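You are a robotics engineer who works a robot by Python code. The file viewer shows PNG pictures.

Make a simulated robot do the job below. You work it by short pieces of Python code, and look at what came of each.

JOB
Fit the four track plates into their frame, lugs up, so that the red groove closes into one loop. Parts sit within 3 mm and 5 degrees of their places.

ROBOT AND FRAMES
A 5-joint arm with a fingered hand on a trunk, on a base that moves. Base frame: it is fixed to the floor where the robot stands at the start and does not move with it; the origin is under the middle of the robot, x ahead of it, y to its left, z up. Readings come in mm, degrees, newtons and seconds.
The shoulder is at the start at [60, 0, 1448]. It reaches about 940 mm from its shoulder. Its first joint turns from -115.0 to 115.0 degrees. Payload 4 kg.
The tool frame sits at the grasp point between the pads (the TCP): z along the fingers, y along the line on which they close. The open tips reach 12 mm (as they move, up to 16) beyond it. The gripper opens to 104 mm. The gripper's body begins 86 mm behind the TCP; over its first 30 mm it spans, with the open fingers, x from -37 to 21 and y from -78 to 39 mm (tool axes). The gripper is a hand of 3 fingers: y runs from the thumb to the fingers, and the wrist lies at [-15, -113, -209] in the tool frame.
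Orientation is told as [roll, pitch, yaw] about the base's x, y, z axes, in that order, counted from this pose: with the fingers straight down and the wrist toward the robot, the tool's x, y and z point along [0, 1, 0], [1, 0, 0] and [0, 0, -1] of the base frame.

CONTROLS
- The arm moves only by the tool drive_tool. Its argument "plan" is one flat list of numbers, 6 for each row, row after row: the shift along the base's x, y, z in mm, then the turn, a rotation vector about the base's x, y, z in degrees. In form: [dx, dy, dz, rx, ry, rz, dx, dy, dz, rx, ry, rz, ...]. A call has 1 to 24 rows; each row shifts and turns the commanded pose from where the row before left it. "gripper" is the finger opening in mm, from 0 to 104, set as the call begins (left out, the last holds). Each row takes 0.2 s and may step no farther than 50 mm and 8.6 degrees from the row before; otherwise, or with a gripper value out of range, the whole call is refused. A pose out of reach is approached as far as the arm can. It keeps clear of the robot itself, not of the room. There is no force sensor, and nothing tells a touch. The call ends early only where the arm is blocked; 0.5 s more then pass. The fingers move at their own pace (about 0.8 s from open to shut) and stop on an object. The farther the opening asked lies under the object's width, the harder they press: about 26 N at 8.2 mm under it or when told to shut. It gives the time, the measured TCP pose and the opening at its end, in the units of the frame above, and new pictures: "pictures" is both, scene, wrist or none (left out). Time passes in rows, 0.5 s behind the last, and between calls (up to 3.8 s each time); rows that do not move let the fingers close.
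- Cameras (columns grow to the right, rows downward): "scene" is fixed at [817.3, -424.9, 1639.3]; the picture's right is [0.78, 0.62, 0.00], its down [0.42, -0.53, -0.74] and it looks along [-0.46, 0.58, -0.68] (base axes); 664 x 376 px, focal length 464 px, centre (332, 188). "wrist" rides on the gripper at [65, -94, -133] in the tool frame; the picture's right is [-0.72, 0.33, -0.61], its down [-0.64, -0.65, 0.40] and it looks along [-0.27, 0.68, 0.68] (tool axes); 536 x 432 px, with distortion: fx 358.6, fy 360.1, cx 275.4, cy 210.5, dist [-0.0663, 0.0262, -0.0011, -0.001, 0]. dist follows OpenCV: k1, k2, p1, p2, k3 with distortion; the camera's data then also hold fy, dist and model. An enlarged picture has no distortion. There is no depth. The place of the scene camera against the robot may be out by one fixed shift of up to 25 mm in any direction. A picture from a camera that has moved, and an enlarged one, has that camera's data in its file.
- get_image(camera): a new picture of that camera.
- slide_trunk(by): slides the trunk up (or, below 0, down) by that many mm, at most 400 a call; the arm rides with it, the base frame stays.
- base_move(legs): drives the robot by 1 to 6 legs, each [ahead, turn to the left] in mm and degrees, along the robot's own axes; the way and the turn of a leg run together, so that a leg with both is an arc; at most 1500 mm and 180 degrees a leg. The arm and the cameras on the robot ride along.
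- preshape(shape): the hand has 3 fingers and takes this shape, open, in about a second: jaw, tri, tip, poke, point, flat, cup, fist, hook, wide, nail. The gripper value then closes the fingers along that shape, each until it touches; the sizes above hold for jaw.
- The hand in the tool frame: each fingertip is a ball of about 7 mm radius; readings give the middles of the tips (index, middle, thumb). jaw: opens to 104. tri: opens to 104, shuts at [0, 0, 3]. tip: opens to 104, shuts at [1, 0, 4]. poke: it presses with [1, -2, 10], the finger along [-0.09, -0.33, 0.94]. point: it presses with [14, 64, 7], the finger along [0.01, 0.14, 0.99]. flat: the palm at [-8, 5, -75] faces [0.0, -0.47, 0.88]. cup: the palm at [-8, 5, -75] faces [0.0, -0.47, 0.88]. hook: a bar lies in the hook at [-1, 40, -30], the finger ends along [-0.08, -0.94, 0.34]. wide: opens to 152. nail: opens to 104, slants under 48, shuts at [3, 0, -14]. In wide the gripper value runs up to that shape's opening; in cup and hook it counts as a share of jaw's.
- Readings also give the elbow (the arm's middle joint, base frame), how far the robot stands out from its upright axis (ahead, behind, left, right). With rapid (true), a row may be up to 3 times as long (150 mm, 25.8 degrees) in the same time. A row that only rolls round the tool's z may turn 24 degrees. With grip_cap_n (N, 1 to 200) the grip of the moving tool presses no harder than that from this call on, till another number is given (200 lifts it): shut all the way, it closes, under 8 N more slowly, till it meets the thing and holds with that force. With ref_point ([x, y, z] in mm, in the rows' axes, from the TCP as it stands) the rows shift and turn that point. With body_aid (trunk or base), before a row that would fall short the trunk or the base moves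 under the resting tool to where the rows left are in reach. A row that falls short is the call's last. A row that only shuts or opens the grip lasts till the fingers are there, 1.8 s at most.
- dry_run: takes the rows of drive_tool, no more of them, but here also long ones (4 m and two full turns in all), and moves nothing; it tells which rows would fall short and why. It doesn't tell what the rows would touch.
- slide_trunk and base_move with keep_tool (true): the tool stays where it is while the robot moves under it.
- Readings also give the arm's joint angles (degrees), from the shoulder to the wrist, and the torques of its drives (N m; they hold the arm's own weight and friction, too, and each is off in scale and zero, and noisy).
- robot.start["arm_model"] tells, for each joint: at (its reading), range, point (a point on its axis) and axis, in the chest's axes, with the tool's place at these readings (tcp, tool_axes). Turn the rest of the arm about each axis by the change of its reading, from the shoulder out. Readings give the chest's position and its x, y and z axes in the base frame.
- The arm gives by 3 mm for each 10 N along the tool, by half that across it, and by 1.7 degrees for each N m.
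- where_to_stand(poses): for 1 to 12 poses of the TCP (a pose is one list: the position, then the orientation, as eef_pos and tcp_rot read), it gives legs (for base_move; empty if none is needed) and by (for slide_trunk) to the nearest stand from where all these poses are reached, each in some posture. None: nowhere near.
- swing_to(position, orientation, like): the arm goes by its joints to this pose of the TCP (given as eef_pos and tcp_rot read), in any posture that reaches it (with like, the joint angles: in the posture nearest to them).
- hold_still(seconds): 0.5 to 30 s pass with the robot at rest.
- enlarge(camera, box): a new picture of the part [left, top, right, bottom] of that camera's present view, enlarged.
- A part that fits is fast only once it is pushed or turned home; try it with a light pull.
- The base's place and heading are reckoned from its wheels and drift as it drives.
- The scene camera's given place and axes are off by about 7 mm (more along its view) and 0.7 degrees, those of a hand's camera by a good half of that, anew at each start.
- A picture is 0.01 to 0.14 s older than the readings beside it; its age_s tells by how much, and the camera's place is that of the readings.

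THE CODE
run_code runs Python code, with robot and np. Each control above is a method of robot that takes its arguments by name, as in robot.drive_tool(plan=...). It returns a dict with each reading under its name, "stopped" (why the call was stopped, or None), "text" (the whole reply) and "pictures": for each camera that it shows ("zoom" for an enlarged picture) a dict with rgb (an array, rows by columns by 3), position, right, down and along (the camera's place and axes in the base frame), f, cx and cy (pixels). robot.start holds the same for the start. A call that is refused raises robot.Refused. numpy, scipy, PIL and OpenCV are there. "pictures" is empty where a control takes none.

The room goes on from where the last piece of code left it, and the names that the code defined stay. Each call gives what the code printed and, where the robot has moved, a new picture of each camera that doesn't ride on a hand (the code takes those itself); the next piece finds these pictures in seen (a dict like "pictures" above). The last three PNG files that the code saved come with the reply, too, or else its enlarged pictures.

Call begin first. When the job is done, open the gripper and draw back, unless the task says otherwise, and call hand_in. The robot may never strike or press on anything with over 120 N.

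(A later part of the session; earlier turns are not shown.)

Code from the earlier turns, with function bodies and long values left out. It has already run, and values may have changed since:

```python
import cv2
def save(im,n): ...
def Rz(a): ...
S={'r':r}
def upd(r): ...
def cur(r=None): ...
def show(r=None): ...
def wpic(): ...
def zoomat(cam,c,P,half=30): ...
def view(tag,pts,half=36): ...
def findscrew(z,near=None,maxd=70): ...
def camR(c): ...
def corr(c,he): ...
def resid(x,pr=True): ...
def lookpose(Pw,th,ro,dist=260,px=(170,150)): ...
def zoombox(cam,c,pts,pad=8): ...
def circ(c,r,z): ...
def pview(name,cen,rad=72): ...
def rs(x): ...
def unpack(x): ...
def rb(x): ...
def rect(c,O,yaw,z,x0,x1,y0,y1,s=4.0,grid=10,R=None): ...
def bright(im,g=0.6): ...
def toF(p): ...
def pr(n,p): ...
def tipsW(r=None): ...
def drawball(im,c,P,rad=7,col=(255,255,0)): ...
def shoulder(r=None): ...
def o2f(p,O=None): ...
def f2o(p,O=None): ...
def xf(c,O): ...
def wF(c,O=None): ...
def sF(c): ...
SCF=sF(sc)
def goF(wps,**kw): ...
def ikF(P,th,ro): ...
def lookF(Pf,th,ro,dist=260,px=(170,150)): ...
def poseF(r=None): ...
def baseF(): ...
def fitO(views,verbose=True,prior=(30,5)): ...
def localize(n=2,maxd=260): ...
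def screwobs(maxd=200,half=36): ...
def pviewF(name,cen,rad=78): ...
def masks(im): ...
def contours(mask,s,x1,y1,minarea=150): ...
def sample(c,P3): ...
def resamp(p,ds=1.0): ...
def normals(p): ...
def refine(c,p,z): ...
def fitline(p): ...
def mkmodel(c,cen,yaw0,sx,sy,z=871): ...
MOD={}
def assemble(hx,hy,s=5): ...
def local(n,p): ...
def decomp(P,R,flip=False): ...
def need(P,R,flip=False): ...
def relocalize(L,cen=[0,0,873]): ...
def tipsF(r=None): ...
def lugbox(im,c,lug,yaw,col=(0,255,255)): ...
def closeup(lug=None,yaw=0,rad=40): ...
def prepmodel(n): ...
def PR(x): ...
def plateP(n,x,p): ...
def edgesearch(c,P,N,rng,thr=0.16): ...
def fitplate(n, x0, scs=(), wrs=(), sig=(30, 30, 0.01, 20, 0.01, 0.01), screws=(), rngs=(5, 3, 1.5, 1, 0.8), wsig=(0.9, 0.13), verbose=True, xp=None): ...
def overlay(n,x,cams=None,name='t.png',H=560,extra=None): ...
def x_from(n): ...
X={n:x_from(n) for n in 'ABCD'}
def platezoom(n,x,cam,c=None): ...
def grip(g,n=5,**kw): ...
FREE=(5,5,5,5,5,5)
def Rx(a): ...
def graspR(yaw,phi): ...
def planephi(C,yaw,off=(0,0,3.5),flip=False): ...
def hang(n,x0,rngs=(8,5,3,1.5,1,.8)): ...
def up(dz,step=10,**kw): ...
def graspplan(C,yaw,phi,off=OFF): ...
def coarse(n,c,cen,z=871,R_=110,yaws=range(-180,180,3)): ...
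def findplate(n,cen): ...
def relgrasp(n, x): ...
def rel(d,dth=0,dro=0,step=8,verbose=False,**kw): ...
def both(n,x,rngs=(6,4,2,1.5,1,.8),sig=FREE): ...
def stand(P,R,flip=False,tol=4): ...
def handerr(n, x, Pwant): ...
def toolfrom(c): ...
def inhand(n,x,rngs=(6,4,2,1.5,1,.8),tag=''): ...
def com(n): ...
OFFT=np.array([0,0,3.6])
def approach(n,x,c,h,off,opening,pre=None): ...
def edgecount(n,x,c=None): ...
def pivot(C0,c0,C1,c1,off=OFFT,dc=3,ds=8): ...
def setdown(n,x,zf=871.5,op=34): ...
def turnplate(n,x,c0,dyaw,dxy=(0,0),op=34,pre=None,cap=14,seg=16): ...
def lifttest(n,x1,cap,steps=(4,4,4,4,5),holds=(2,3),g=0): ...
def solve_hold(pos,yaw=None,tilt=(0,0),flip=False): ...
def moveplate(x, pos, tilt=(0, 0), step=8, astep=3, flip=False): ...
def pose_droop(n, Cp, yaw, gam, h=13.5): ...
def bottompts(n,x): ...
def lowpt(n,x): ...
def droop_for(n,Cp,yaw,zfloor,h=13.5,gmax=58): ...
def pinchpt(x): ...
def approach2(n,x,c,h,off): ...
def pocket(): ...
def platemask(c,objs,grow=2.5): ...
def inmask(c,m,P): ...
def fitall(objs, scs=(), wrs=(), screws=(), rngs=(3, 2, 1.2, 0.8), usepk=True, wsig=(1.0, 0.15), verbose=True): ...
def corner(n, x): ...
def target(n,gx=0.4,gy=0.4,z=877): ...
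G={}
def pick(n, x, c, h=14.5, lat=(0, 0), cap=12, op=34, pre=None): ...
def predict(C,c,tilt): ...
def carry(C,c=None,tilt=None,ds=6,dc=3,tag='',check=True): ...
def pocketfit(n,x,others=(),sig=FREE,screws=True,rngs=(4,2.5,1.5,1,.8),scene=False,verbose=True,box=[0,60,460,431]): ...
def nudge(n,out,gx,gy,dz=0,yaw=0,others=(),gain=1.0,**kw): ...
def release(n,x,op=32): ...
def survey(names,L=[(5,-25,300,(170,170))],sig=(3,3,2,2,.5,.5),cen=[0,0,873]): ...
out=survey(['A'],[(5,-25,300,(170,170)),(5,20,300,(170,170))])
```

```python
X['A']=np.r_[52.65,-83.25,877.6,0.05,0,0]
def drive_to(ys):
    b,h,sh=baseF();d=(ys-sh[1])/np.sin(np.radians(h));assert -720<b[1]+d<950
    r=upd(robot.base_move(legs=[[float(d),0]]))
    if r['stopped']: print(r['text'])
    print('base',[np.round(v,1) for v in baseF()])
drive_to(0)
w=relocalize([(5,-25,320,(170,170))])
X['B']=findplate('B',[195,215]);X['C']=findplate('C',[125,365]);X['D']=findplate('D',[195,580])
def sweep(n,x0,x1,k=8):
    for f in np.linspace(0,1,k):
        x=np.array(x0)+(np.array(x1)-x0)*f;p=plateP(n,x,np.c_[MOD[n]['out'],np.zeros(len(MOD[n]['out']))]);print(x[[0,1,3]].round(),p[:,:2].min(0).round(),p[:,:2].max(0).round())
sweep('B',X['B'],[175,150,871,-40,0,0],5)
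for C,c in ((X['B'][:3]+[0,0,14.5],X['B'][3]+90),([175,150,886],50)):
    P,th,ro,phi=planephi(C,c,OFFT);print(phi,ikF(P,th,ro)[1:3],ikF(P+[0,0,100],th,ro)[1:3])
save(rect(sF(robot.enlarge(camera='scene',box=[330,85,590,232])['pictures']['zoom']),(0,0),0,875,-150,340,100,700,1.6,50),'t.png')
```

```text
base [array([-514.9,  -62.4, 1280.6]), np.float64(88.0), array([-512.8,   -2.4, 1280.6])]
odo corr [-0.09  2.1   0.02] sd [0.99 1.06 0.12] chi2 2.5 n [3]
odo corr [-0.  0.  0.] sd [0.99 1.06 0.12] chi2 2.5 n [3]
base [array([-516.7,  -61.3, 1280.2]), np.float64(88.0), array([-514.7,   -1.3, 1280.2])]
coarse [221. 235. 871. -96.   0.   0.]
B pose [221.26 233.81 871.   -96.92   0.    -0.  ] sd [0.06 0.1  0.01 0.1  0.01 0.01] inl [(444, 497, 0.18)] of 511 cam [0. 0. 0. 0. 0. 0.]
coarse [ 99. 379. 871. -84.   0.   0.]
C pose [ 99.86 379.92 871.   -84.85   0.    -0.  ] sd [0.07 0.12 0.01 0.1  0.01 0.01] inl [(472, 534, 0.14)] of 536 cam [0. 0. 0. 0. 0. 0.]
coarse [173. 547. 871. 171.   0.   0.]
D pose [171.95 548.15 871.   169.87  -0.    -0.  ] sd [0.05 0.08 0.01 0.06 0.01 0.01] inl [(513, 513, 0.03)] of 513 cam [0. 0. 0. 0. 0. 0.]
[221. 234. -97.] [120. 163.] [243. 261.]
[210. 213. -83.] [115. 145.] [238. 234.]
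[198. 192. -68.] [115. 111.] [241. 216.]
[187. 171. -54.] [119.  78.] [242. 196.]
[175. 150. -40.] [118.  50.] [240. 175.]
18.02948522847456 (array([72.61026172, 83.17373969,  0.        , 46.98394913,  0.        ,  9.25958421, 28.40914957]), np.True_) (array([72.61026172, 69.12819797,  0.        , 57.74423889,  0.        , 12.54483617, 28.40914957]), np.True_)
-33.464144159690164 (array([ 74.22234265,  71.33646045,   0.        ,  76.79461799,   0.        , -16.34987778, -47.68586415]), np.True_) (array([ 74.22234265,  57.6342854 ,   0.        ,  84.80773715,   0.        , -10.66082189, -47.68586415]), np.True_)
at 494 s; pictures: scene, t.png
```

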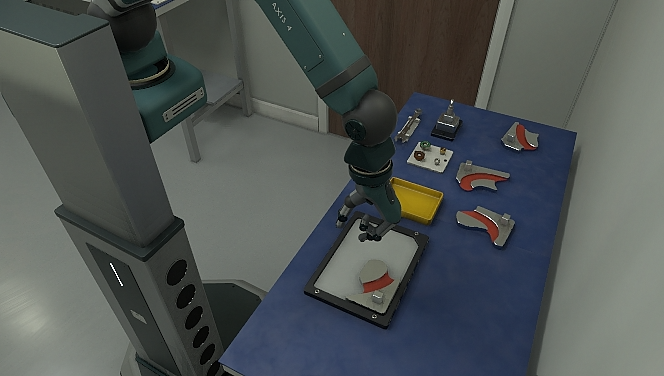

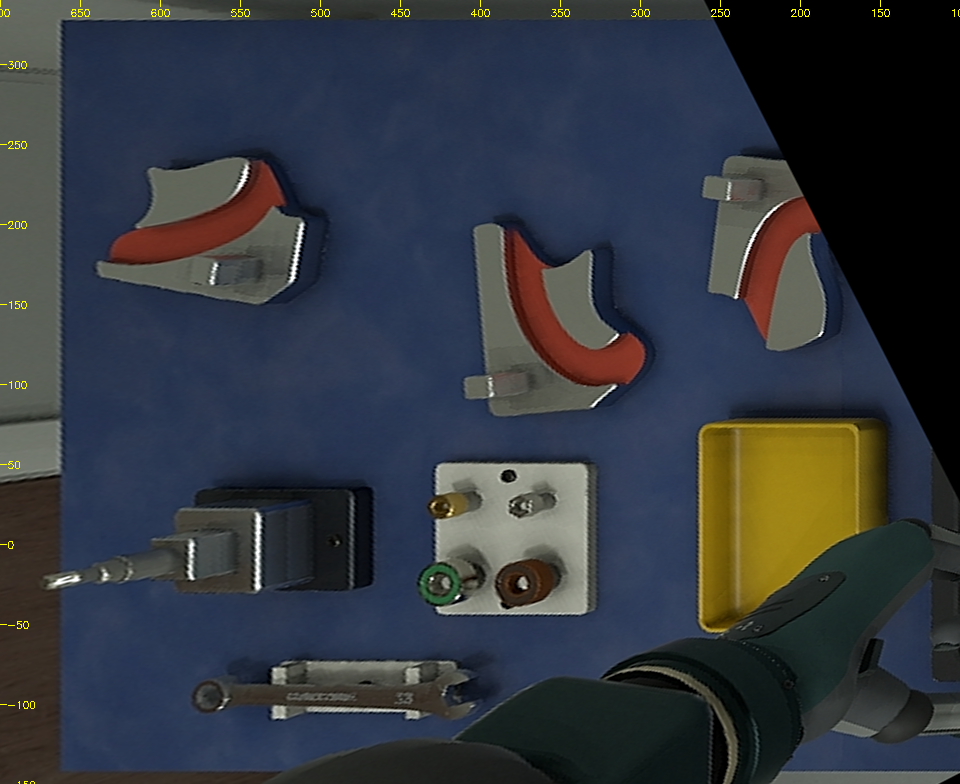

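```python
xB=X['B'].copy();pick('B',xB,xB[3]+90,lat=(2.5,0),op=32,pre=[([60,120,1020],30,10)])
C=G['C'].copy()
carry(C+[0,0,6],tilt=(0,0));carry(C+[0,0,14],tilt=(0,0))
upd(robot.hold_still(seconds=3));carry(C+[0,0,15]);overlay('B',G['x'])
carry(C+[0,0,1],tilt=(0,0))
```

```text
grasp phi 17.9 q [73. 83.  0. 47.  0.  9. 28.]
B pose [222.53 234.2  872.29 -96.75  -0.02   0.04] sd [0.13 0.09 0.28 0.1  0.14 0.14] inl [(272, 294, 0.11)] of 511 cam [-0.  0.  0.  0. -0.  0.]
hand error [-1.79  0.53  1.17] plate yaw diff 0.17
B pose [222.66 234.55 871.98 -96.73  -0.04   0.05] sd [0.14 0.09 0.27 0.1  0.14 0.14] inl [(233, 272, 0.12)] of 511 cam [-0.  0.  0.  0. -0.  0.]
hand error [-1.02  0.15 -0.64] plate yaw diff 0.19
B pose [222.64 233.76 871.52 -96.79  -0.04   0.05] sd [0.13 0.09 0.28 0.1  0.14 0.14] inl [(234, 276, 0.12)] of 511 cam [-0.  0.  0.  0. -0.  0.]
hand error [ 0.6  -0.15  0.23] plate yaw diff 0.13
shut t 502.7 lug-tcp(fwd,left,up) [ -0.6   3.6 -17.6] relyaw -90.14 tilt(close,perp) [-0.3  0.2] z 872.9 w 10.0 tips [8.9, -3.5, -13.2] n 306
   pinch [ 2.6  0.6 14.2]
 t 504.2 lug-tcp(fwd,left,up) [ -0.4   4.3 -17.3] relyaw -88.4 tilt(close,perp) [ 2.7 -1.4] z 877.9 w 9.9 tips [8.9, -2.1, -13.2] n 308
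    pinch [ 2.6  0.7 14. ] x [221.7 235.6 877.9 -95.1   2.5  -1.7] low [133.2 190.2 862.3]
 t 505.0 lug-tcp(fwd,left,up) [  0.3   4.8 -17.6] relyaw -86.97 tilt(close,perp) [ 5.8 -4.4] z 886.0 w 9.8 tips [8.9, -2.1, -14.0] n 302
    pinch [ 2.3  0.7 14.4] x [221.4 236.  886.  -93.6   5.2  -5. ] low [134.6 189.7 862.9]
 t 508.5 lug-tcp(fwd,left,up) [  0.6   5.6 -17.6] relyaw -88.99 tilt(close,perp) [ 6.5 -5.2] z 886.1 w 9.5 tips [8.9, -2.1, -13.9] n 302
    pinch [ 2.8  0.7 14.6] x [223.4 236.4 886.1 -95.6   5.9  -5.9] low [135.3 193.5 861.5]
 t 509.6 lug-tcp(fwd,left,up) [ -0.4   3.9 -17.9] relyaw -90.59 tilt(close,perp) [-0.2  0. ] z 872.6 w 9.5 tips [8.9, -2.1, -13.2] n 311
    pinch [ 2.9  0.5 14.5] x [221.6 234.3 872.6 -97.2  -0.2   0. ] low [237.2 252.4 861.5]
at 510 s; pictures: scene, t.png
```

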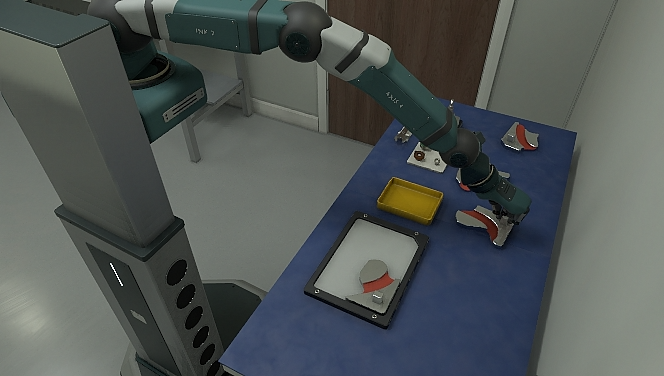

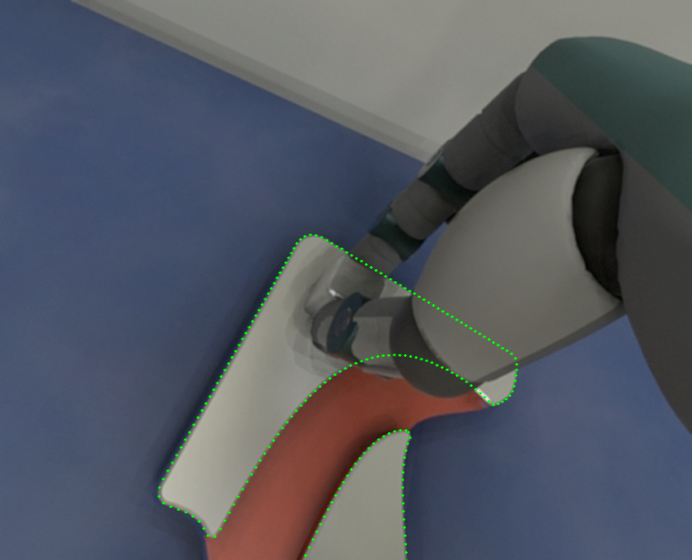

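```python
C0=G['C'].copy();c0=G['c'];C1=np.array([175,148,C0[2]]);c1=51
for f in (0.2,0.4,0.6,0.8,1.0): carry(C0+(C1-C0)*f,c0+(c1-c0)*f,tilt=(0,0))
carry(C1-[0,0,1],tilt=(0,0))
x=release('B',G['x']);X['B']=np.r_[x[:2],871,x[3],0,0]
goF([([120,100,1010],35,0)],verbose=False)
X['B']=findplate('B',[175,110]);overlay('B',X['B'])
```

```text
t 510.7 lug-tcp(fwd,left,up) [ -0.8   4.2 -17.2] relyaw -97.0 tilt(close,perp) [0.2 0.5] z 873.4 w 10.7 tips [8.9, -2.1, -13.1] n 297
    pinch [ 3.6  1.1 13.7] x [210.9 218.9 873.4 -92.4   0.1   0.5] low [227.9 150.8 862.1]
 t 512.0 lug-tcp(fwd,left,up) [ -0.9   3.5 -17.8] relyaw -95.8 tilt(close,perp) [-0.   0.6] z 872.5 w 10.4 tips [8.9, -2.1, -13.1] n 292
    pinch [ 3.5  1.1 14.2] x [200.9 203.  872.5 -79.4  -0.2   0.6] low [218.5 219.2 861.3]
 t 513.3 lug-tcp(fwd,left,up) [ -0.9   2.2 -18. ] relyaw -90.88 tilt(close,perp) [-0.1  0.6] z 872.7 w 10.2 tips [8.9, -2.1, -13.3] n 296
    pinch [ 2.9  0.8 14.5] x [192.9 185.  872.7 -63.   -0.4   0.5] low [204.6 206.4 861.4]
 t 514.4 lug-tcp(fwd,left,up) [ -1.2   1.9 -17.9] relyaw -91.18 tilt(close,perp) [-0.1  0.8] z 872.6 w 10.2 tips [8.9, -2.1, -13.3] n 307
    pinch [ 3.2  1.  14.6] x [183.2 166.3 872.6 -51.6  -0.6   0.5] low [190.4 189.5 861.3]
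 t 515.6 lug-tcp(fwd,left,up) [ -1.4   2.2 -17.4] relyaw -93.6 tilt(close,perp) [-0.  1.] z 872.6 w 10.2 tips [8.9, -2.1, -13.3] n 307
    pinch [ 4.2  1.5 14.5] x [173.3 151.1 872.6 -42.6  -0.8   0.6] low [177.6 174.5 861.3]
 t 515.9 lug-tcp(fwd,left,up) [ -1.4   2.1 -17.4] relyaw -93.52 tilt(close,perp) [-0.  1.] z 872.6 w 10.2 tips [8.9, -2.1, -13.3] n 304
    pinch [ 4.1  1.5 14.5] x [173.2 150.9 872.6 -42.5  -0.8   0.6] low [177.5 174.4 861.2]
released t 518.1 lug-tcp(fwd,left,up) [ -0.1  -0.1 -17.9] relyaw -92.23 tilt(close,perp) [-0.9 -0.2] z 870.0 w 31.7 tips [23.2, -4.1, -23.7] n 270
coarse [175. 150. 871. -42.   0.   0.]
B pose [174.2  149.62 871.   -41.43   0.     0.  ] sd [0.11 0.05 0.01 0.1  0.01 0.01] inl [(461, 486, 0.13)] of 511 cam [0. 0. 0. 0. 0. 0.]
at 523 s; pictures: scene, t.png
```

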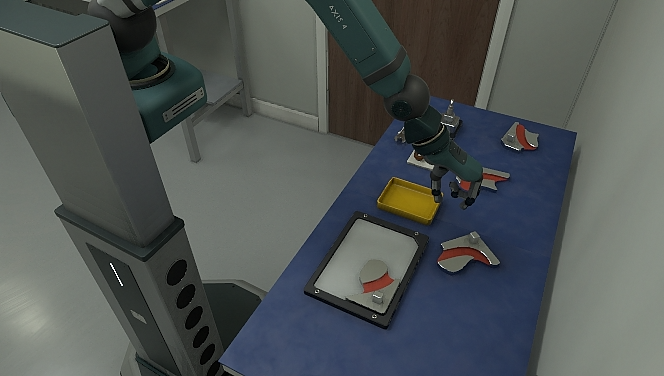

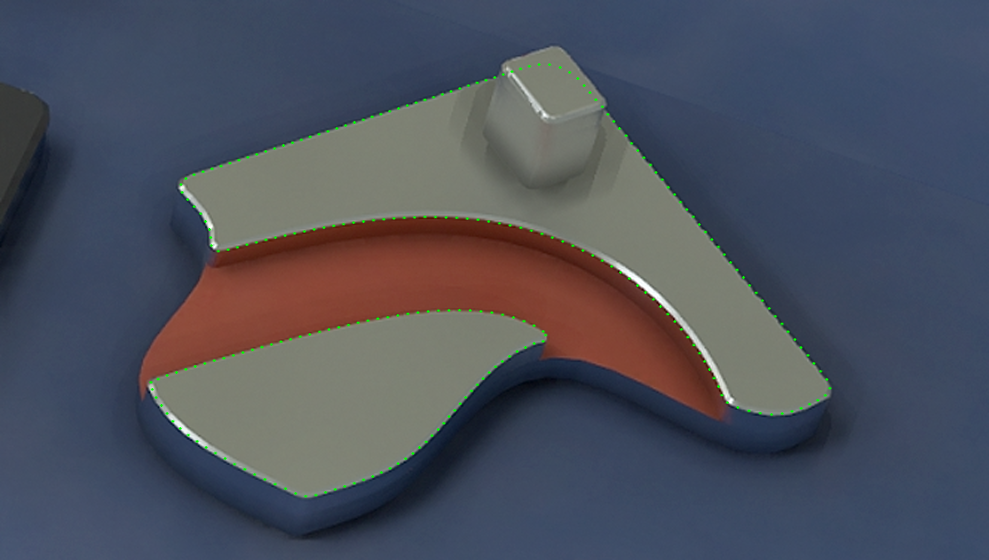

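```python
def sdist(P,polys):
    return np.array([min(-cv2.pointPolygonTest(q.astype(np.float32).reshape(-1,1,2),(float(p[0]),float(p[1])),True) for q in polys) for p in P])
def greys(n,x): return [plateP(n,x,np.c_[c,np.zeros(len(c))])[:,:2] for c in MOD[n]['cs']]
for gx in (0,1,2,3):
    print(gx,[round(sdist(np.vstack(greys('B',target('B',gx,gy))),greys('A',X['A'])).min(),1) for gy in (0,1,2,3,5,8)])
def inhand(n,x,rngs=(6,4,2,1.5,1,.8),tag=''):
    zw=platezoom(n,x,'wrist')
    if G.get('scene'):
        xx=fitplate(n,x,[platezoom(n,x,'scene')],[zw],sig=FREE,wsig=(1.2,0.15),rngs=rngs,verbose=False);zw=S['fitcams'][-1]
    else: xx=fitplate(n,x,[],[zw],sig=FREE,wsig=(0.01,0.01),rngs=rngs,verbose=False)
    Pt,Rt=toolfrom(zw);cy=np.degrees(np.arctan2(Rt[1,1],Rt[0,1]))
    print(tag,'t',S['r']['t'],'relyaw',round((xx[3]-cy+180)%360-180,2),'tilt(close,perp)',(Rz(-cy)@[xx[4],xx[5],0])[:2].round(1),'w',S['r']['grip_width'],'n',[edgecount(n,xx,c) for c in S['fitcams']],end=' ')
    S['hold']=(Rt.T@(xx[:3]-Pt),Rt.T@PR(xx));return xx
def edgecount(n,x,c=None):
    return int(sum(edgesearch(cc,plateP(n,x,MOD[n]['p']),MOD[n]['n']@PR(x).T,0.5)[1].sum() for cc in ([c] if c else S['fitcams'])))
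drive_to(215)
w=relocalize([(5,-40,320,(170,170))],cen=[0,40,873])
save(w['rgb'],'w.png')
```

```text
0 [np.float64(3.0), np.float64(2.3), np.float64(1.7), np.float64(1.2), np.float64(0.4), np.float64(-0.1)]
1 [np.float64(2.3), np.float64(1.6), np.float64(0.9), np.float64(0.3), np.float64(-0.5), np.float64(-1.1)]
2 [np.float64(1.6), np.float64(0.9), np.float64(0.2), np.float64(-0.5), np.float64(-1.4), np.float64(-2.1)]
3 [np.float64(1.0), np.float64(0.2), np.float64(-0.5), np.float64(-1.3), np.float64(-2.4), np.float64(-3.1)]
base [array([-505.8,  152. , 1279.3]), np.float64(87.9), array([-503.6,  211.9, 1279.3])]
Traceback (most recent call last):
  File "code31", line 5, in relocalize
    goF([lp],verbose=False);w,ob=screwobs(230)
    ~~~^^^^^^^^^^^^^^^^^^^^
  File "code20", line 14, in goF
    def goF(wps,**kw): return go([(f2o(p),a,b) for p,a,b in wps],**kw)
                              ~~^^^^^^^^^^^^^^^^^^^^^^^^^^^^^^^^^^^^^^
  File "code6", line 47, in go
    rows,end=mkrows(wps,step,astep,start)
             ~~~~~~^^^^^^^^^^^^^^^^^^^^^^
  File "code6", line 42, in mkrows
    if not ok: raise Exception('unreachable %s %s'%(Pi,q.round(1)))
               ^^^^^^^^^^^^^^^^^^^^^^^^^^^^^^^^^^^^^^^^^^^^^^^^^^^^
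Exception: unreachable [ 501.87943106   20.49015784 1032.11317396] [112.5  47.6   0.   84.6   0.   42.8 -40. ]
at 525 s; pictures: scene
```

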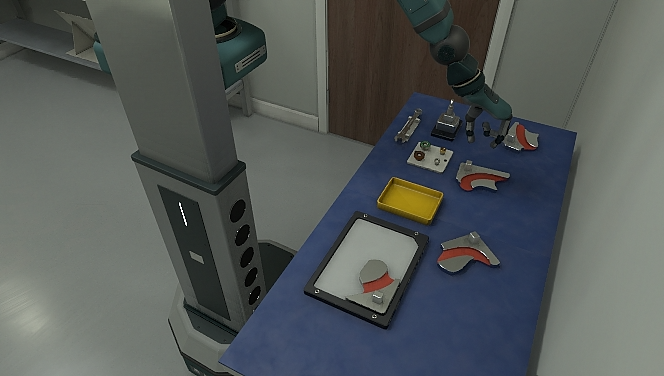

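```python
lp=lookF([0,70,873],5,-75,320,(170,170));print(lp,ikF(*lp)[1:3])
w=relocalize([(5,-75,320,(170,170))],cen=[0,70,873])
G['scene']=False
xB=X['B'].copy();pick('B',xB,xB[3],h=15,lat=(0,-2.5),cap=12,op=34,pre=[([100,150,1010],35,10)])
G['scene']=True
C=G['C']+[0,0,1]
for c in (-30,-15,0): carry(C,c,tilt=(0,0))
overlay('B',G['x'])
```

```text
(array([  37.32310295,   23.26518654, 1034.82581582]), 5, -75) (array([104.13585636,  49.13557374,   0.        ,  81.30885349,   0.        ,  44.55557277, -75.        ]), True)
odo corr [-0.63  3.7   0.01] sd [0.98 0.97 0.12] chi2 0.9 n [4]
odo corr [-0.  0.  0.] sd [0.98 0.97 0.12] chi2 0.9 n [4]
base [array([-506.4,  156. , 1279.3]), np.float64(87.9), array([-504.2,  216. , 1279.3])]
grasp phi 28.8 q [ 97.  69.   0.  85.   0. -19.  42.]
B pose [176.29 149.85 871.94 -41.8   -0.11   0.06] sd [0.15 0.1  0.3  0.1  0.14 0.13] inl [(290, 310, 0.11)] of 511 cam [ 0.  0.  0.  0. -0.  0.]
hand error [-2.04 -0.78 -0.4 ] plate yaw diff -0.37
B pose [176.25 151.06 872.11 -41.98  -0.1    0.03] sd [0.18 0.1  0.26 0.11 0.14 0.12] inl [(224, 231, 0.1)] of 511 cam [ 0.  0.  0. -0. -0.  0.]
hand error [-0.22  0.15 -0.22] plate yaw diff -0.55
shut t 541.2 relyaw -0.17 tilt(close,perp) [-0.5 -0.5] w 10.5 n [299]    pinch [ 0.7 -2.9 15. ]
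 t 542.4 relyaw -1.83 tilt(close,perp) [0.1 0.2] w 10.4 n [460, 316]     pinch [ 1.6 -2.8 13.7] x [173.7 148.8 872.3 -31.6   0.2   0.2] low [175.2  48.7 860.9]
 t 543.8 relyaw -2.87 tilt(close,perp) [0.3 0.7] w 10.4 n [447, 317]     pinch [ 1.6 -2.8 14.3] x [172.8 148.3 873.4 -17.8   0.5   0.6] low [198.2  51.6 861.3]
 t 545.1 relyaw -7.31 tilt(close,perp) [0.  0.1] w 10.4 n [453, 351]     pinch [ 2.2 -3.1 14.1] x [171.7 147.5 873.   -7.6   0.    0.1] low [214.3  57.6 861.9]
at 545 s; pictures: scene, t.png
```

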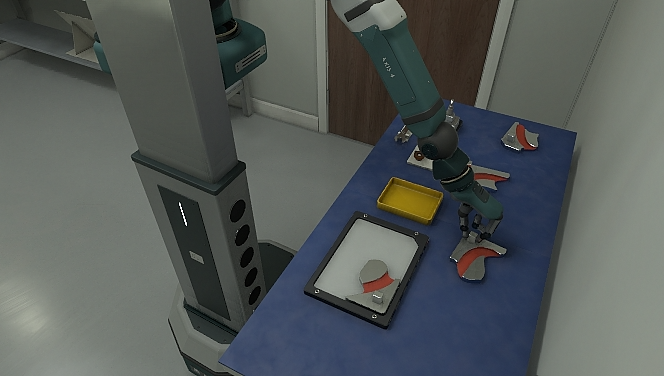

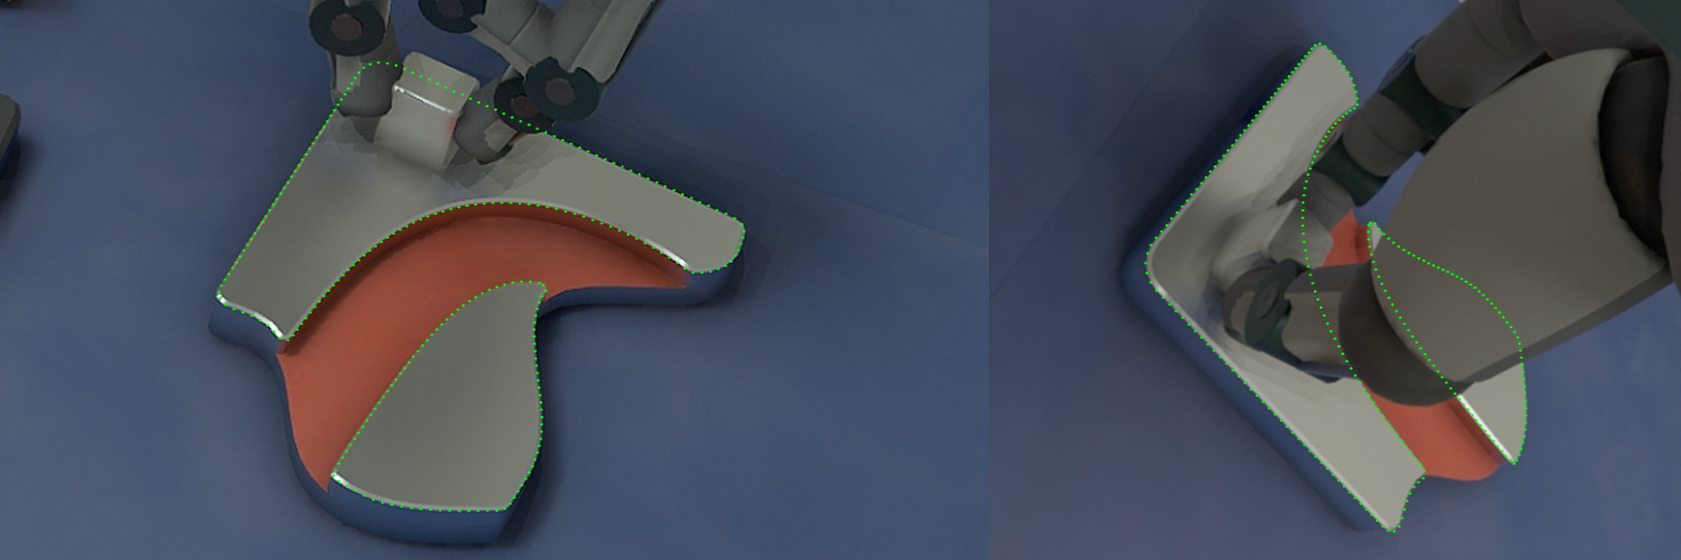

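```python
x=release('B',G['x']);xB=np.r_[x[:2],871.3,x[3],0,0];G['scene']=False
pick('B',xB,xB[3],h=14.5,lat=(0,-1.3),cap=12,op=34)
G['scene']=True
C=G['C']+[0,0,1]
carry(C,0,tilt=(0,0))
for dz,lat,g in ((14,3,9),(30,9,16),(50,12,18),(85,12,19)):
    carry(C+[0,-lat,dz],tilt=(g,1))
overlay('B',G['x'])
```

```text
released t 547.2 relyaw -7.21 tilt(close,perp) [ 0.1 -0.1] w 29.8 n [458, 313] grasp phi 0.2 q [95. 69.  0. 76.  0. -2.  0.]
B pose [171.38 150.46 871.18  -7.39   0.09  -0.09] sd [0.15 0.13 0.3  0.1  0.13 0.12] inl [(334, 356, 0.08)] of 511 cam [ 0.  0.  0. -0.  0. -0.]
hand error [-0.97 -4.09 -0.8 ] plate yaw diff 0.11
B pose [172.74 149.9  871.69  -7.46   0.03  -0.07] sd [0.17 0.13 0.28 0.11 0.12 0.12] inl [(255, 271, 0.09)] of 511 cam [ 0.  0.  0. -0. -0. -0.]
hand error [-0.18  0.84 -0.29] plate yaw diff 0.04
B pose [172.84 149.96 871.61  -7.48   0.03  -0.06] sd [0.17 0.13 0.28 0.11 0.12 0.12] inl [(255, 275, 0.09)] of 511 cam [ 0.  0.  0. -0. -0. -0.]
hand error [-0.44  0.47  0.07] plate yaw diff 0.03
shut t 554.2 relyaw 0.49 tilt(close,perp) [-0.  -0.2] w 10.4 n [320]    pinch [ 0.1 -1.  14.3]
 t 555.3 relyaw -0.89 tilt(close,perp) [0.3 0.8] w 10.4 n [454, 332]     pinch [ 0.2 -1.1 14.2] x [170.8 147.6 873.2  -1.1   0.4   0.8] low [222.9  62.3 861. ]
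 t 556.3 relyaw 0.88 tilt(close,perp) [7.7 3.7] w 10.3 n [457, 348]     pinch [ 0.1 -0.9 14.7] x [170.6 145.8 888.6   0.6   7.7   3.6] low [208.2  53.3 862.5]
 t 557.2 relyaw 0.55 tilt(close,perp) [17.3  5.3] w 10.3 n [472, 286]     pinch [ 0.3 -0.9 14.8] x [170.  142.9 903.6   0.7  17.3   5.3] low [201.7  54.2 861.3]
 t 558.4 relyaw -2.35 tilt(close,perp) [29.2  5.3] w 10.3 n [471, 244]     pinch [ 0.2 -0.8 15.9] x [170.5 144.1 922.9  -2.3  29.2   5.3] low [194.3  63.7 862.8]
 t 560.1 relyaw -2.76 tilt(close,perp) [30.2  5.3] w 10.3 n [473, 211]     pinch [ 0.1 -0.8 16.1] x [170.7 145.  957.5  -2.8  30.2   5.3] low [193.7  65.5 895.9]
at 560 s; pictures: scene, t.png
```

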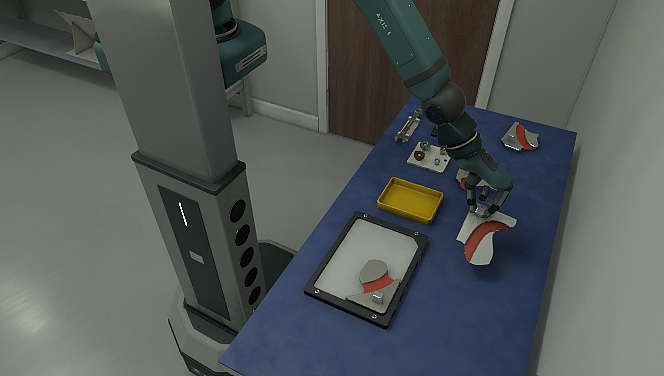

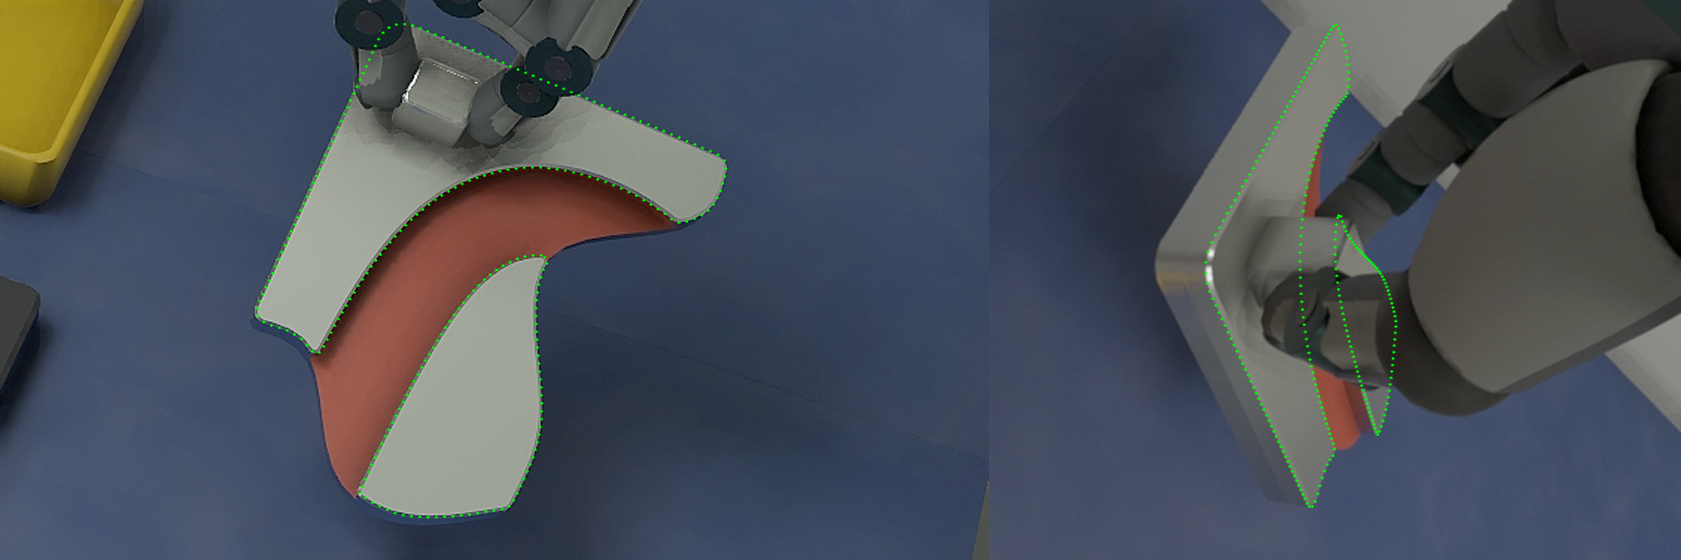

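```python
def pinchF(x=None):
    x=G['x'] if x is None else x;return x[:3]+PR(x)@G['pp']
def carry_to(Cw,dyaw=0,tilt=None,ds=4,tag=''):
    x=carry(G['C']+np.array(Cw)-pinchF(),G['c']+dyaw,tilt,ds=ds,tag=tag);print('    pinchF',pinchF().round(1));return x
zc=G['C'][2]
carry([60,100,zc],ds=12);carry([-56,69,zc],ds=12)
carry_to([-56,68,945],ds=6)
out=pocketfit('B',G['x'],others=['A'],scene=True);overlay('B',out['B'],H=430)
```

```text
t 562.4 relyaw -3.15 tilt(close,perp) [29.6  5.4] w 10.3 n [439, 77]     pinch [-1.1 -0.9 16. ] x [ 58.6 111.6 958.5  -3.2  29.6   5.4] low [ 80.8  31.2 897.6]
 t 565.1 relyaw -1.82 tilt(close,perp) [29.8  7.3] w 10.3 n [404, 151]     pinch [-0.7  0.6 16.7] x [-58.5  80.4 957.6  -1.8  29.8   7.3] low [-33.2   1.5 895.8]
 t 566.5 relyaw -1.63 tilt(close,perp) [30.7  6.7] w 10.3 n [444, 124]     pinch [-1.2  0.9 17. ] x [-57.8  74.7 929.6  -1.7  30.7   6.6] low [-33.9  -3.7 866.9]
Traceback (most recent call last):
  File "code74", line 7, in <module>
    carry_to([-56,68,945],ds=6)
    ~~~~~~~~^^^^^^^^^^^^^^^^^^^
  File "code74", line 4, in carry_to
    x=carry(G['C']+np.array(Cw)-pinchF(),G['c']+dyaw,tilt,ds=ds,tag=tag);print('    pinchF',pinchF().round(1));return x
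  File "code63", line 22, in carry
    if check and (np.linalg.norm(pp-G['pp0'])>3.5 or ec<80): overlay(G['n'],x);raise Exception('pinch slipped or plate lost')
                                                                               ^^^^^^^^^^^^^^^^^^^^^^^^^^^^^^^^^^^^^^^^^^^^^^
Exception: pinch slipped or plate lost
at 566 s; pictures: scene, t.png
```

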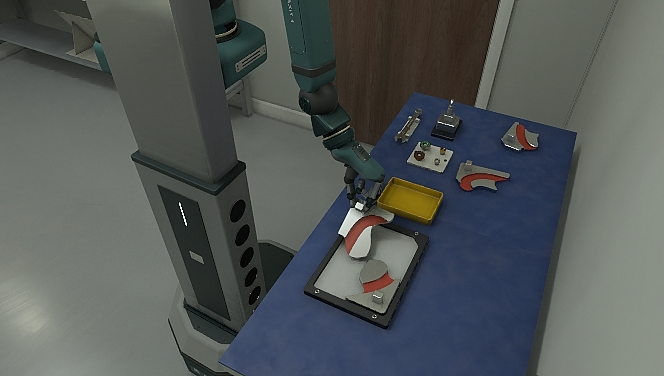

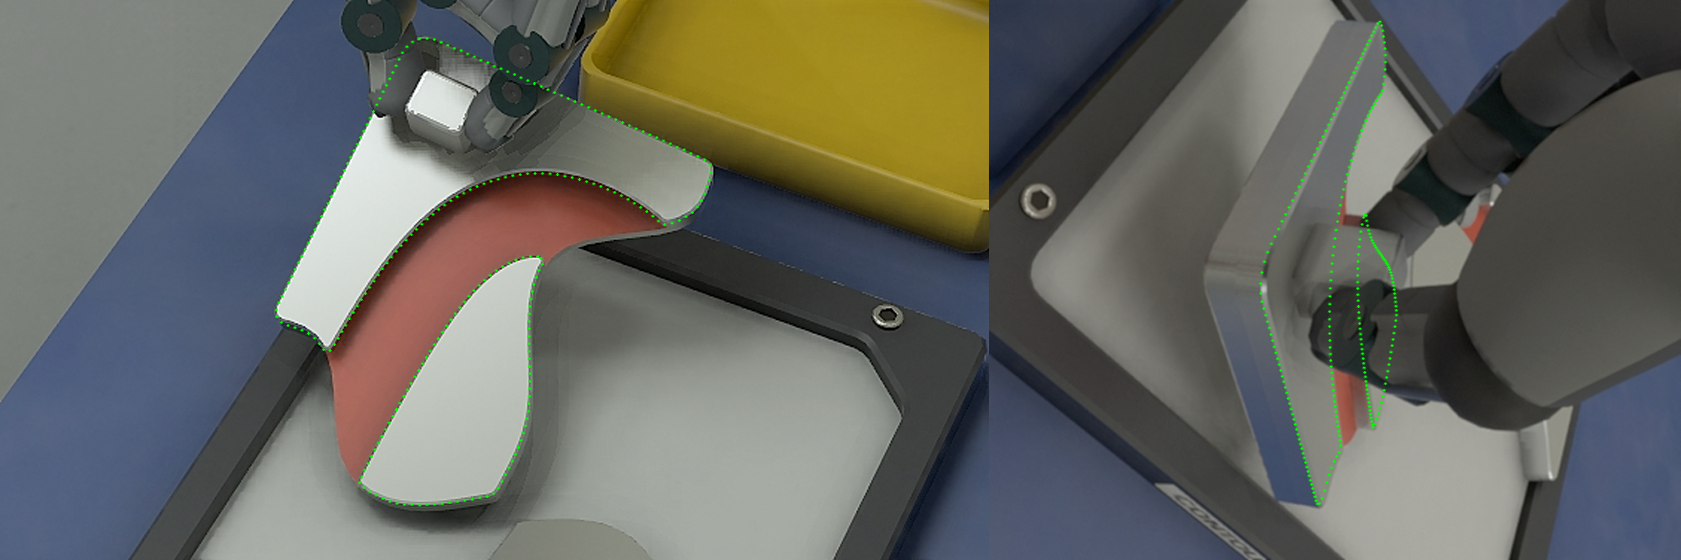

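```python
x=inhand('B',np.array([-57.8,74.7,929.6,-1.7,30.7,6.6]));G.update(x=x,pp=pinchpt(x),rel=x[3]-G['c']);G['pp0']=G['pp'].copy();print(G['pp'],pinchF())
carry_to([-55.5,75,927],tilt=(20,5))
carry_to([-54,79,912],tilt=(10,3.5))
print(corner('B',G['x']))
out=pocketfit('B',G['x'],others=['A'],scene=True);overlay('B',out['B'],H=430)
```

```text
t 566.5 relyaw -1.65 tilt(close,perp) [30.7  6.7] w 10.3 n [441, 125] [-1.1  0.7 16.9] [-56.72404749  66.5076183  944.91551806]
 t 568.0 relyaw -1.75 tilt(close,perp) [17.2  5.4] w 10.3 n [448, 219]     pinch [ 0.4 -0.9 15.8] x [-56.2  80.9 910.3  -1.8  17.2   5.4] low [-27.8  -8.9 868. ]
    pinchF [-54.4  75.4 925. ]
 t 569.2 relyaw -3.08 tilt(close,perp) [10.  4.] w 10.3 n [426, 241]     pinch [-0.1 -0.6 16.4] x [-55.2  80.8 898.3  -2.8  10.    4. ] low [-23.7 -12.7 868.3]
    pinchF [-54.2  77.4 914.3]
[ 0.96  4.01 -2.77]
  B [-55.86  82.33 896.43  -2.7    9.71   3.83] sd [0.07 0.07 0.08 0.07 0.1  0.11] inl [413, 215, 214]
  A [ 52.88 -83.46 877.99   0.15   0.01   0.01] sd [0.08 0.09 0.1  0.1  0.05 0.05] inl [304, 79, 25]
  cam [-2.85  1.74  0.19  0.26  0.1  -0.05] pocket inl [90, 125] screws 2
  gaps/yaw [ 0.28  2.46 -2.7 ]
at 569 s; pictures: scene, t.png
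```

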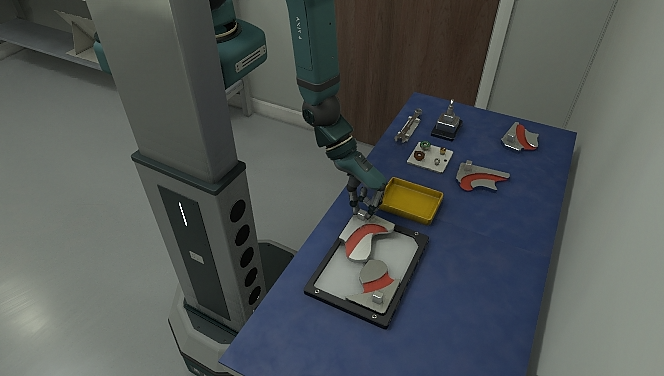

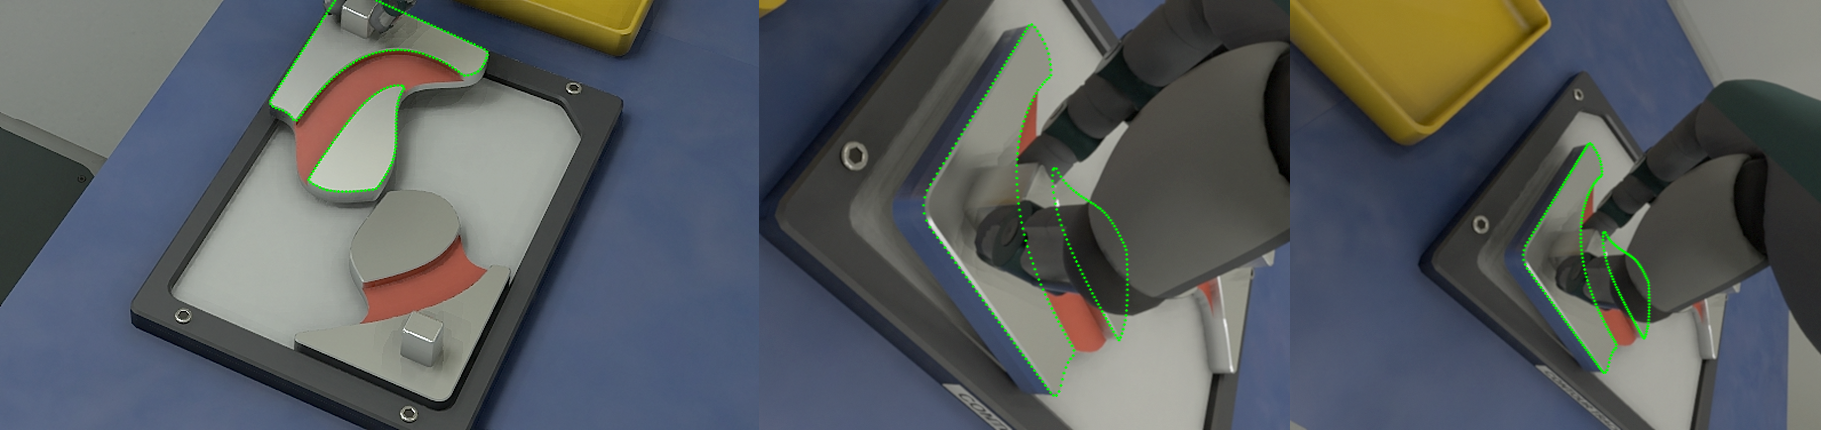

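```python
def pf(others,scene=True,**kw):
    n=G['n'];out=pocketfit(n,G['x'],others=others,scene=scene,**kw)
    c=S['fitcams'][-2];d=camR(c)@S['dcam'][:3]
    # fold half of the camera shift at the plate back into the odometry
    Pt,Rt=toolfrom(c);x=out[n];S['hold']=(Rt.T@(x[:3]-Pt),Rt.T@PR(x));G.update(x=x,pp=pinchpt(x),rel=x[3]-G['c']);G['out']=out
    sh=0.6*np.r_[(Pt-poseF()[0])[:2],0];S['O']=(S['O'][0],S['O'][1]+sh);G['C']=G['C']+sh
    print('  pinchF',pinchF().round(1),'pp',G['pp'],'low',lowpt(n,x).round(1));return out
def step_to(Cw,dyaw,tilt,others,ds=3):
    carry(G['C']+np.array(Cw)-pinchF(),G['c']+dyaw,tilt,ds=ds,dc=1.5,check=False);return pf(others)
out=pf(['A'])
out=step_to([-53.4,81.5,902],2.7,(4.5,2),['A'])
overlay('B',out['B'],H=430)
```

```text
B [-55.85  82.33 896.45  -2.71   9.72   3.86] sd [0.07 0.07 0.08 0.07 0.1  0.11] inl [408, 215, 213]
  A [ 52.88 -83.44 877.97   0.16   0.01   0.01] sd [0.08 0.09 0.1  0.1  0.05 0.05] inl [305, 77, 22]
  cam [-2.8   1.7   0.24  0.25  0.09 -0.06] pocket inl [94, 130] screws 2
  gaps/yaw [ 0.29  2.46 -2.71]
  pinchF [-54.9  78.9 912.6] pp [-0.1 -0.7 16.5] low [-24.1 -11.3 867. ]
 t 570.3 relyaw -5.71 tilt(close,perp) [2.8 4.1] w 10.3 n [398, 150]     pinch [-0.8 -6.1 17.5] x [-54.1  83.1 885.6  -3.    2.6   4.2] low [ -5.9  -3.3 867.1]
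  B [-54.43  83.17 885.13  -2.95   2.81   3.83] sd [0.08 0.07 0.08 0.08 0.09 0.13] inl [314, 197, 190]
  A [ 52.81 -83.21 877.6    0.16   0.01   0.01] sd [0.08 0.1  0.1  0.1  0.05 0.05] inl [301, 83, 28]
  cam [-2.06 -0.2  -0.26  0.17 -0.03 -0.01] pocket inl [38, 61] screws 2
  gaps/yaw [ 1.72  1.19 -2.95]
  pinchF [-53.6  81.7 901.8] pp [-0.2 -0.7 16.7] low [ -6.   -3.1 866.6]
at 570 s; pictures: scene, t.png
```

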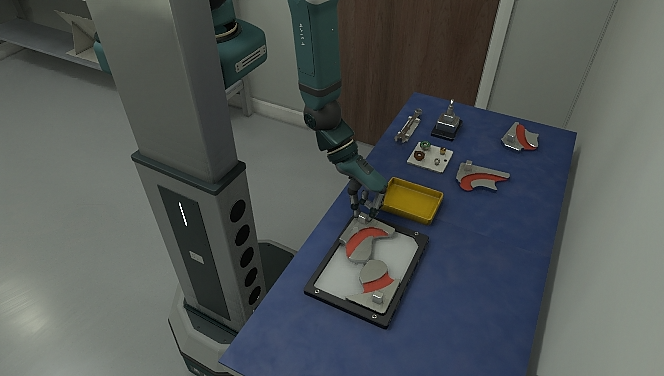

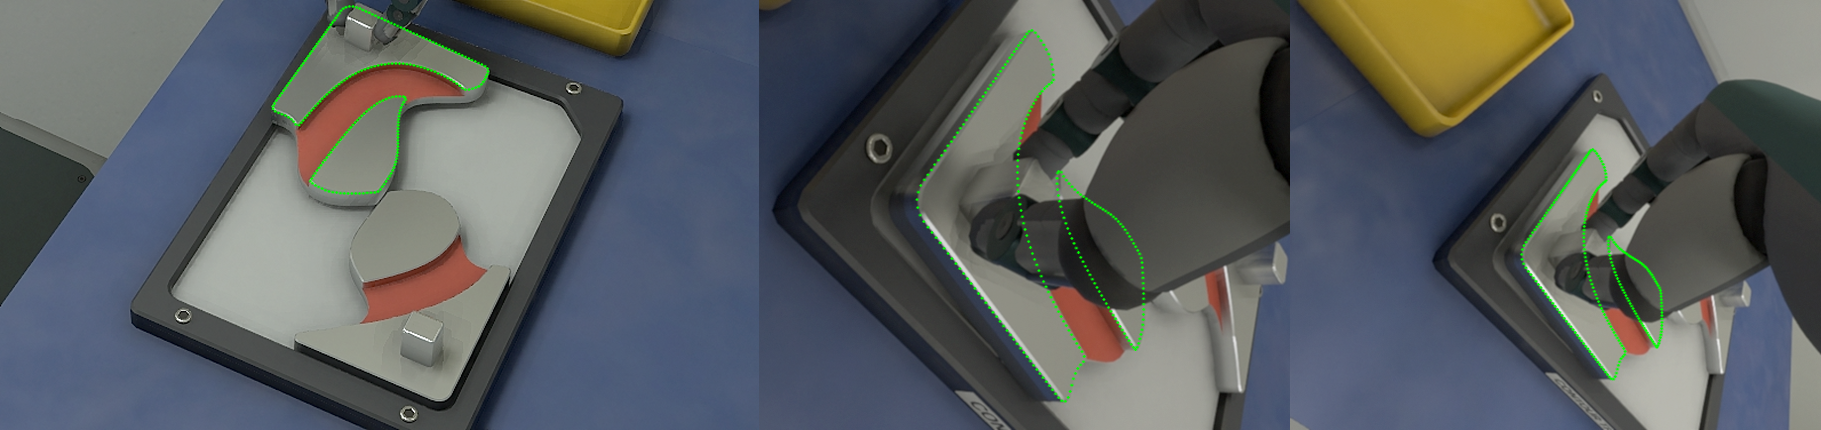

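```python
out=step_to([-52.8,81.5,906],0,(5,4),['A'])
print('relyaw',G['rel'],G['c'])
```

```text
t 571.3 relyaw -5.85 tilt(close,perp) [6.2 3.1] w 10.2 n [413, 246]     pinch [-0.6 -0.2 17.3] x [-53.   84.3 890.2  -3.    6.1   3.4] low [-16.1  -8.6 867.1]
  B [-52.95  84.51 890.04  -3.12   5.99   3.46] sd [0.08 0.07 0.08 0.07 0.09 0.11] inl [351, 219, 213]
  A [ 52.88 -83.44 877.96   0.16   0.01   0.01] sd [0.08 0.09 0.1  0.1  0.05 0.05] inl [303, 105, 25]
  cam [ 0.18  0.05  2.24  0.28  0.12 -0.06] pocket inl [64, 109] screws 2
  gaps/yaw [ 3.29 -0.1  -3.12]
  pinchF [-51.9  82.  906.3] pp [ 0.1 -0.8 16.5] low [-12.8  -6.5 867. ]
relyaw -5.816842549653632 2.7
at 571 s; pictures: scene, 1171_zoom.png, 1172_zoom.png, 1173_zoom.png
```

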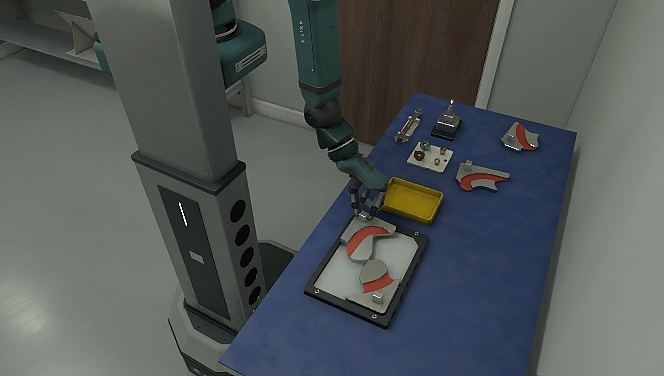

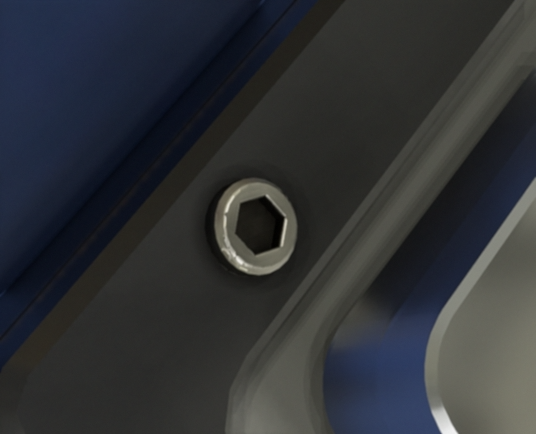

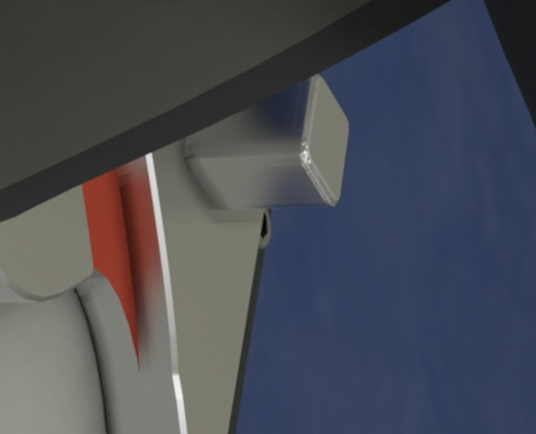

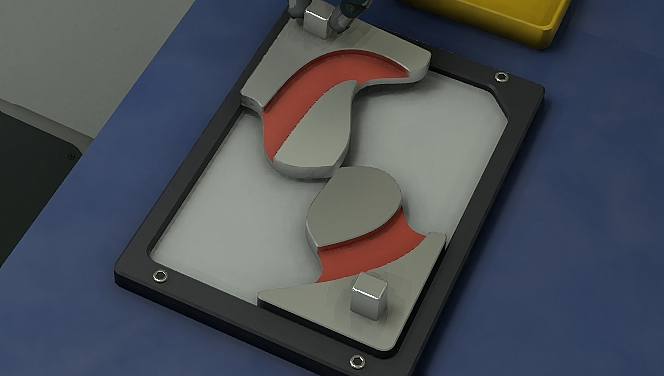

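```python
out=step_to([-53.2,81.5,906.5],3.1,(6,3.5),['A'])
print('relyaw',G['rel'],G['c']);overlay('B',out['B'],H=430)
```

```text
t 572.4 relyaw -4.74 tilt(close,perp) [5.7 3.8] w 9.6 n [405, 247]     pinch [-0.2 -0.3 16.6] x [-54.5  81.5 890.8   1.1   5.2   4.4] low [ -1.5  -1.7 868. ]
  B [-54.76  82.98 889.3    1.05   4.91   4.25] sd [0.08 0.08 0.08 0.07 0.09 0.11] inl [343, 217, 209]
  A [ 52.84 -83.39 877.86   0.16   0.     0.02] sd [0.08 0.1  0.11 0.11 0.05 0.05] inl [303, 108, 29]
  cam [-2.01  0.77  1.62  0.37  0.25 -0.02] pocket inl [76, 108] screws 2
  gaps/yaw [-0.    2.82  1.05]
  pinchF [-53.3  80.9 905.2] pp [ 0.3 -0.7 16.1] low [ -1.8  -0.4 867.1]
relyaw -4.751564461787512 5.800000000000001
at 572 s; pictures: scene, t.png
```

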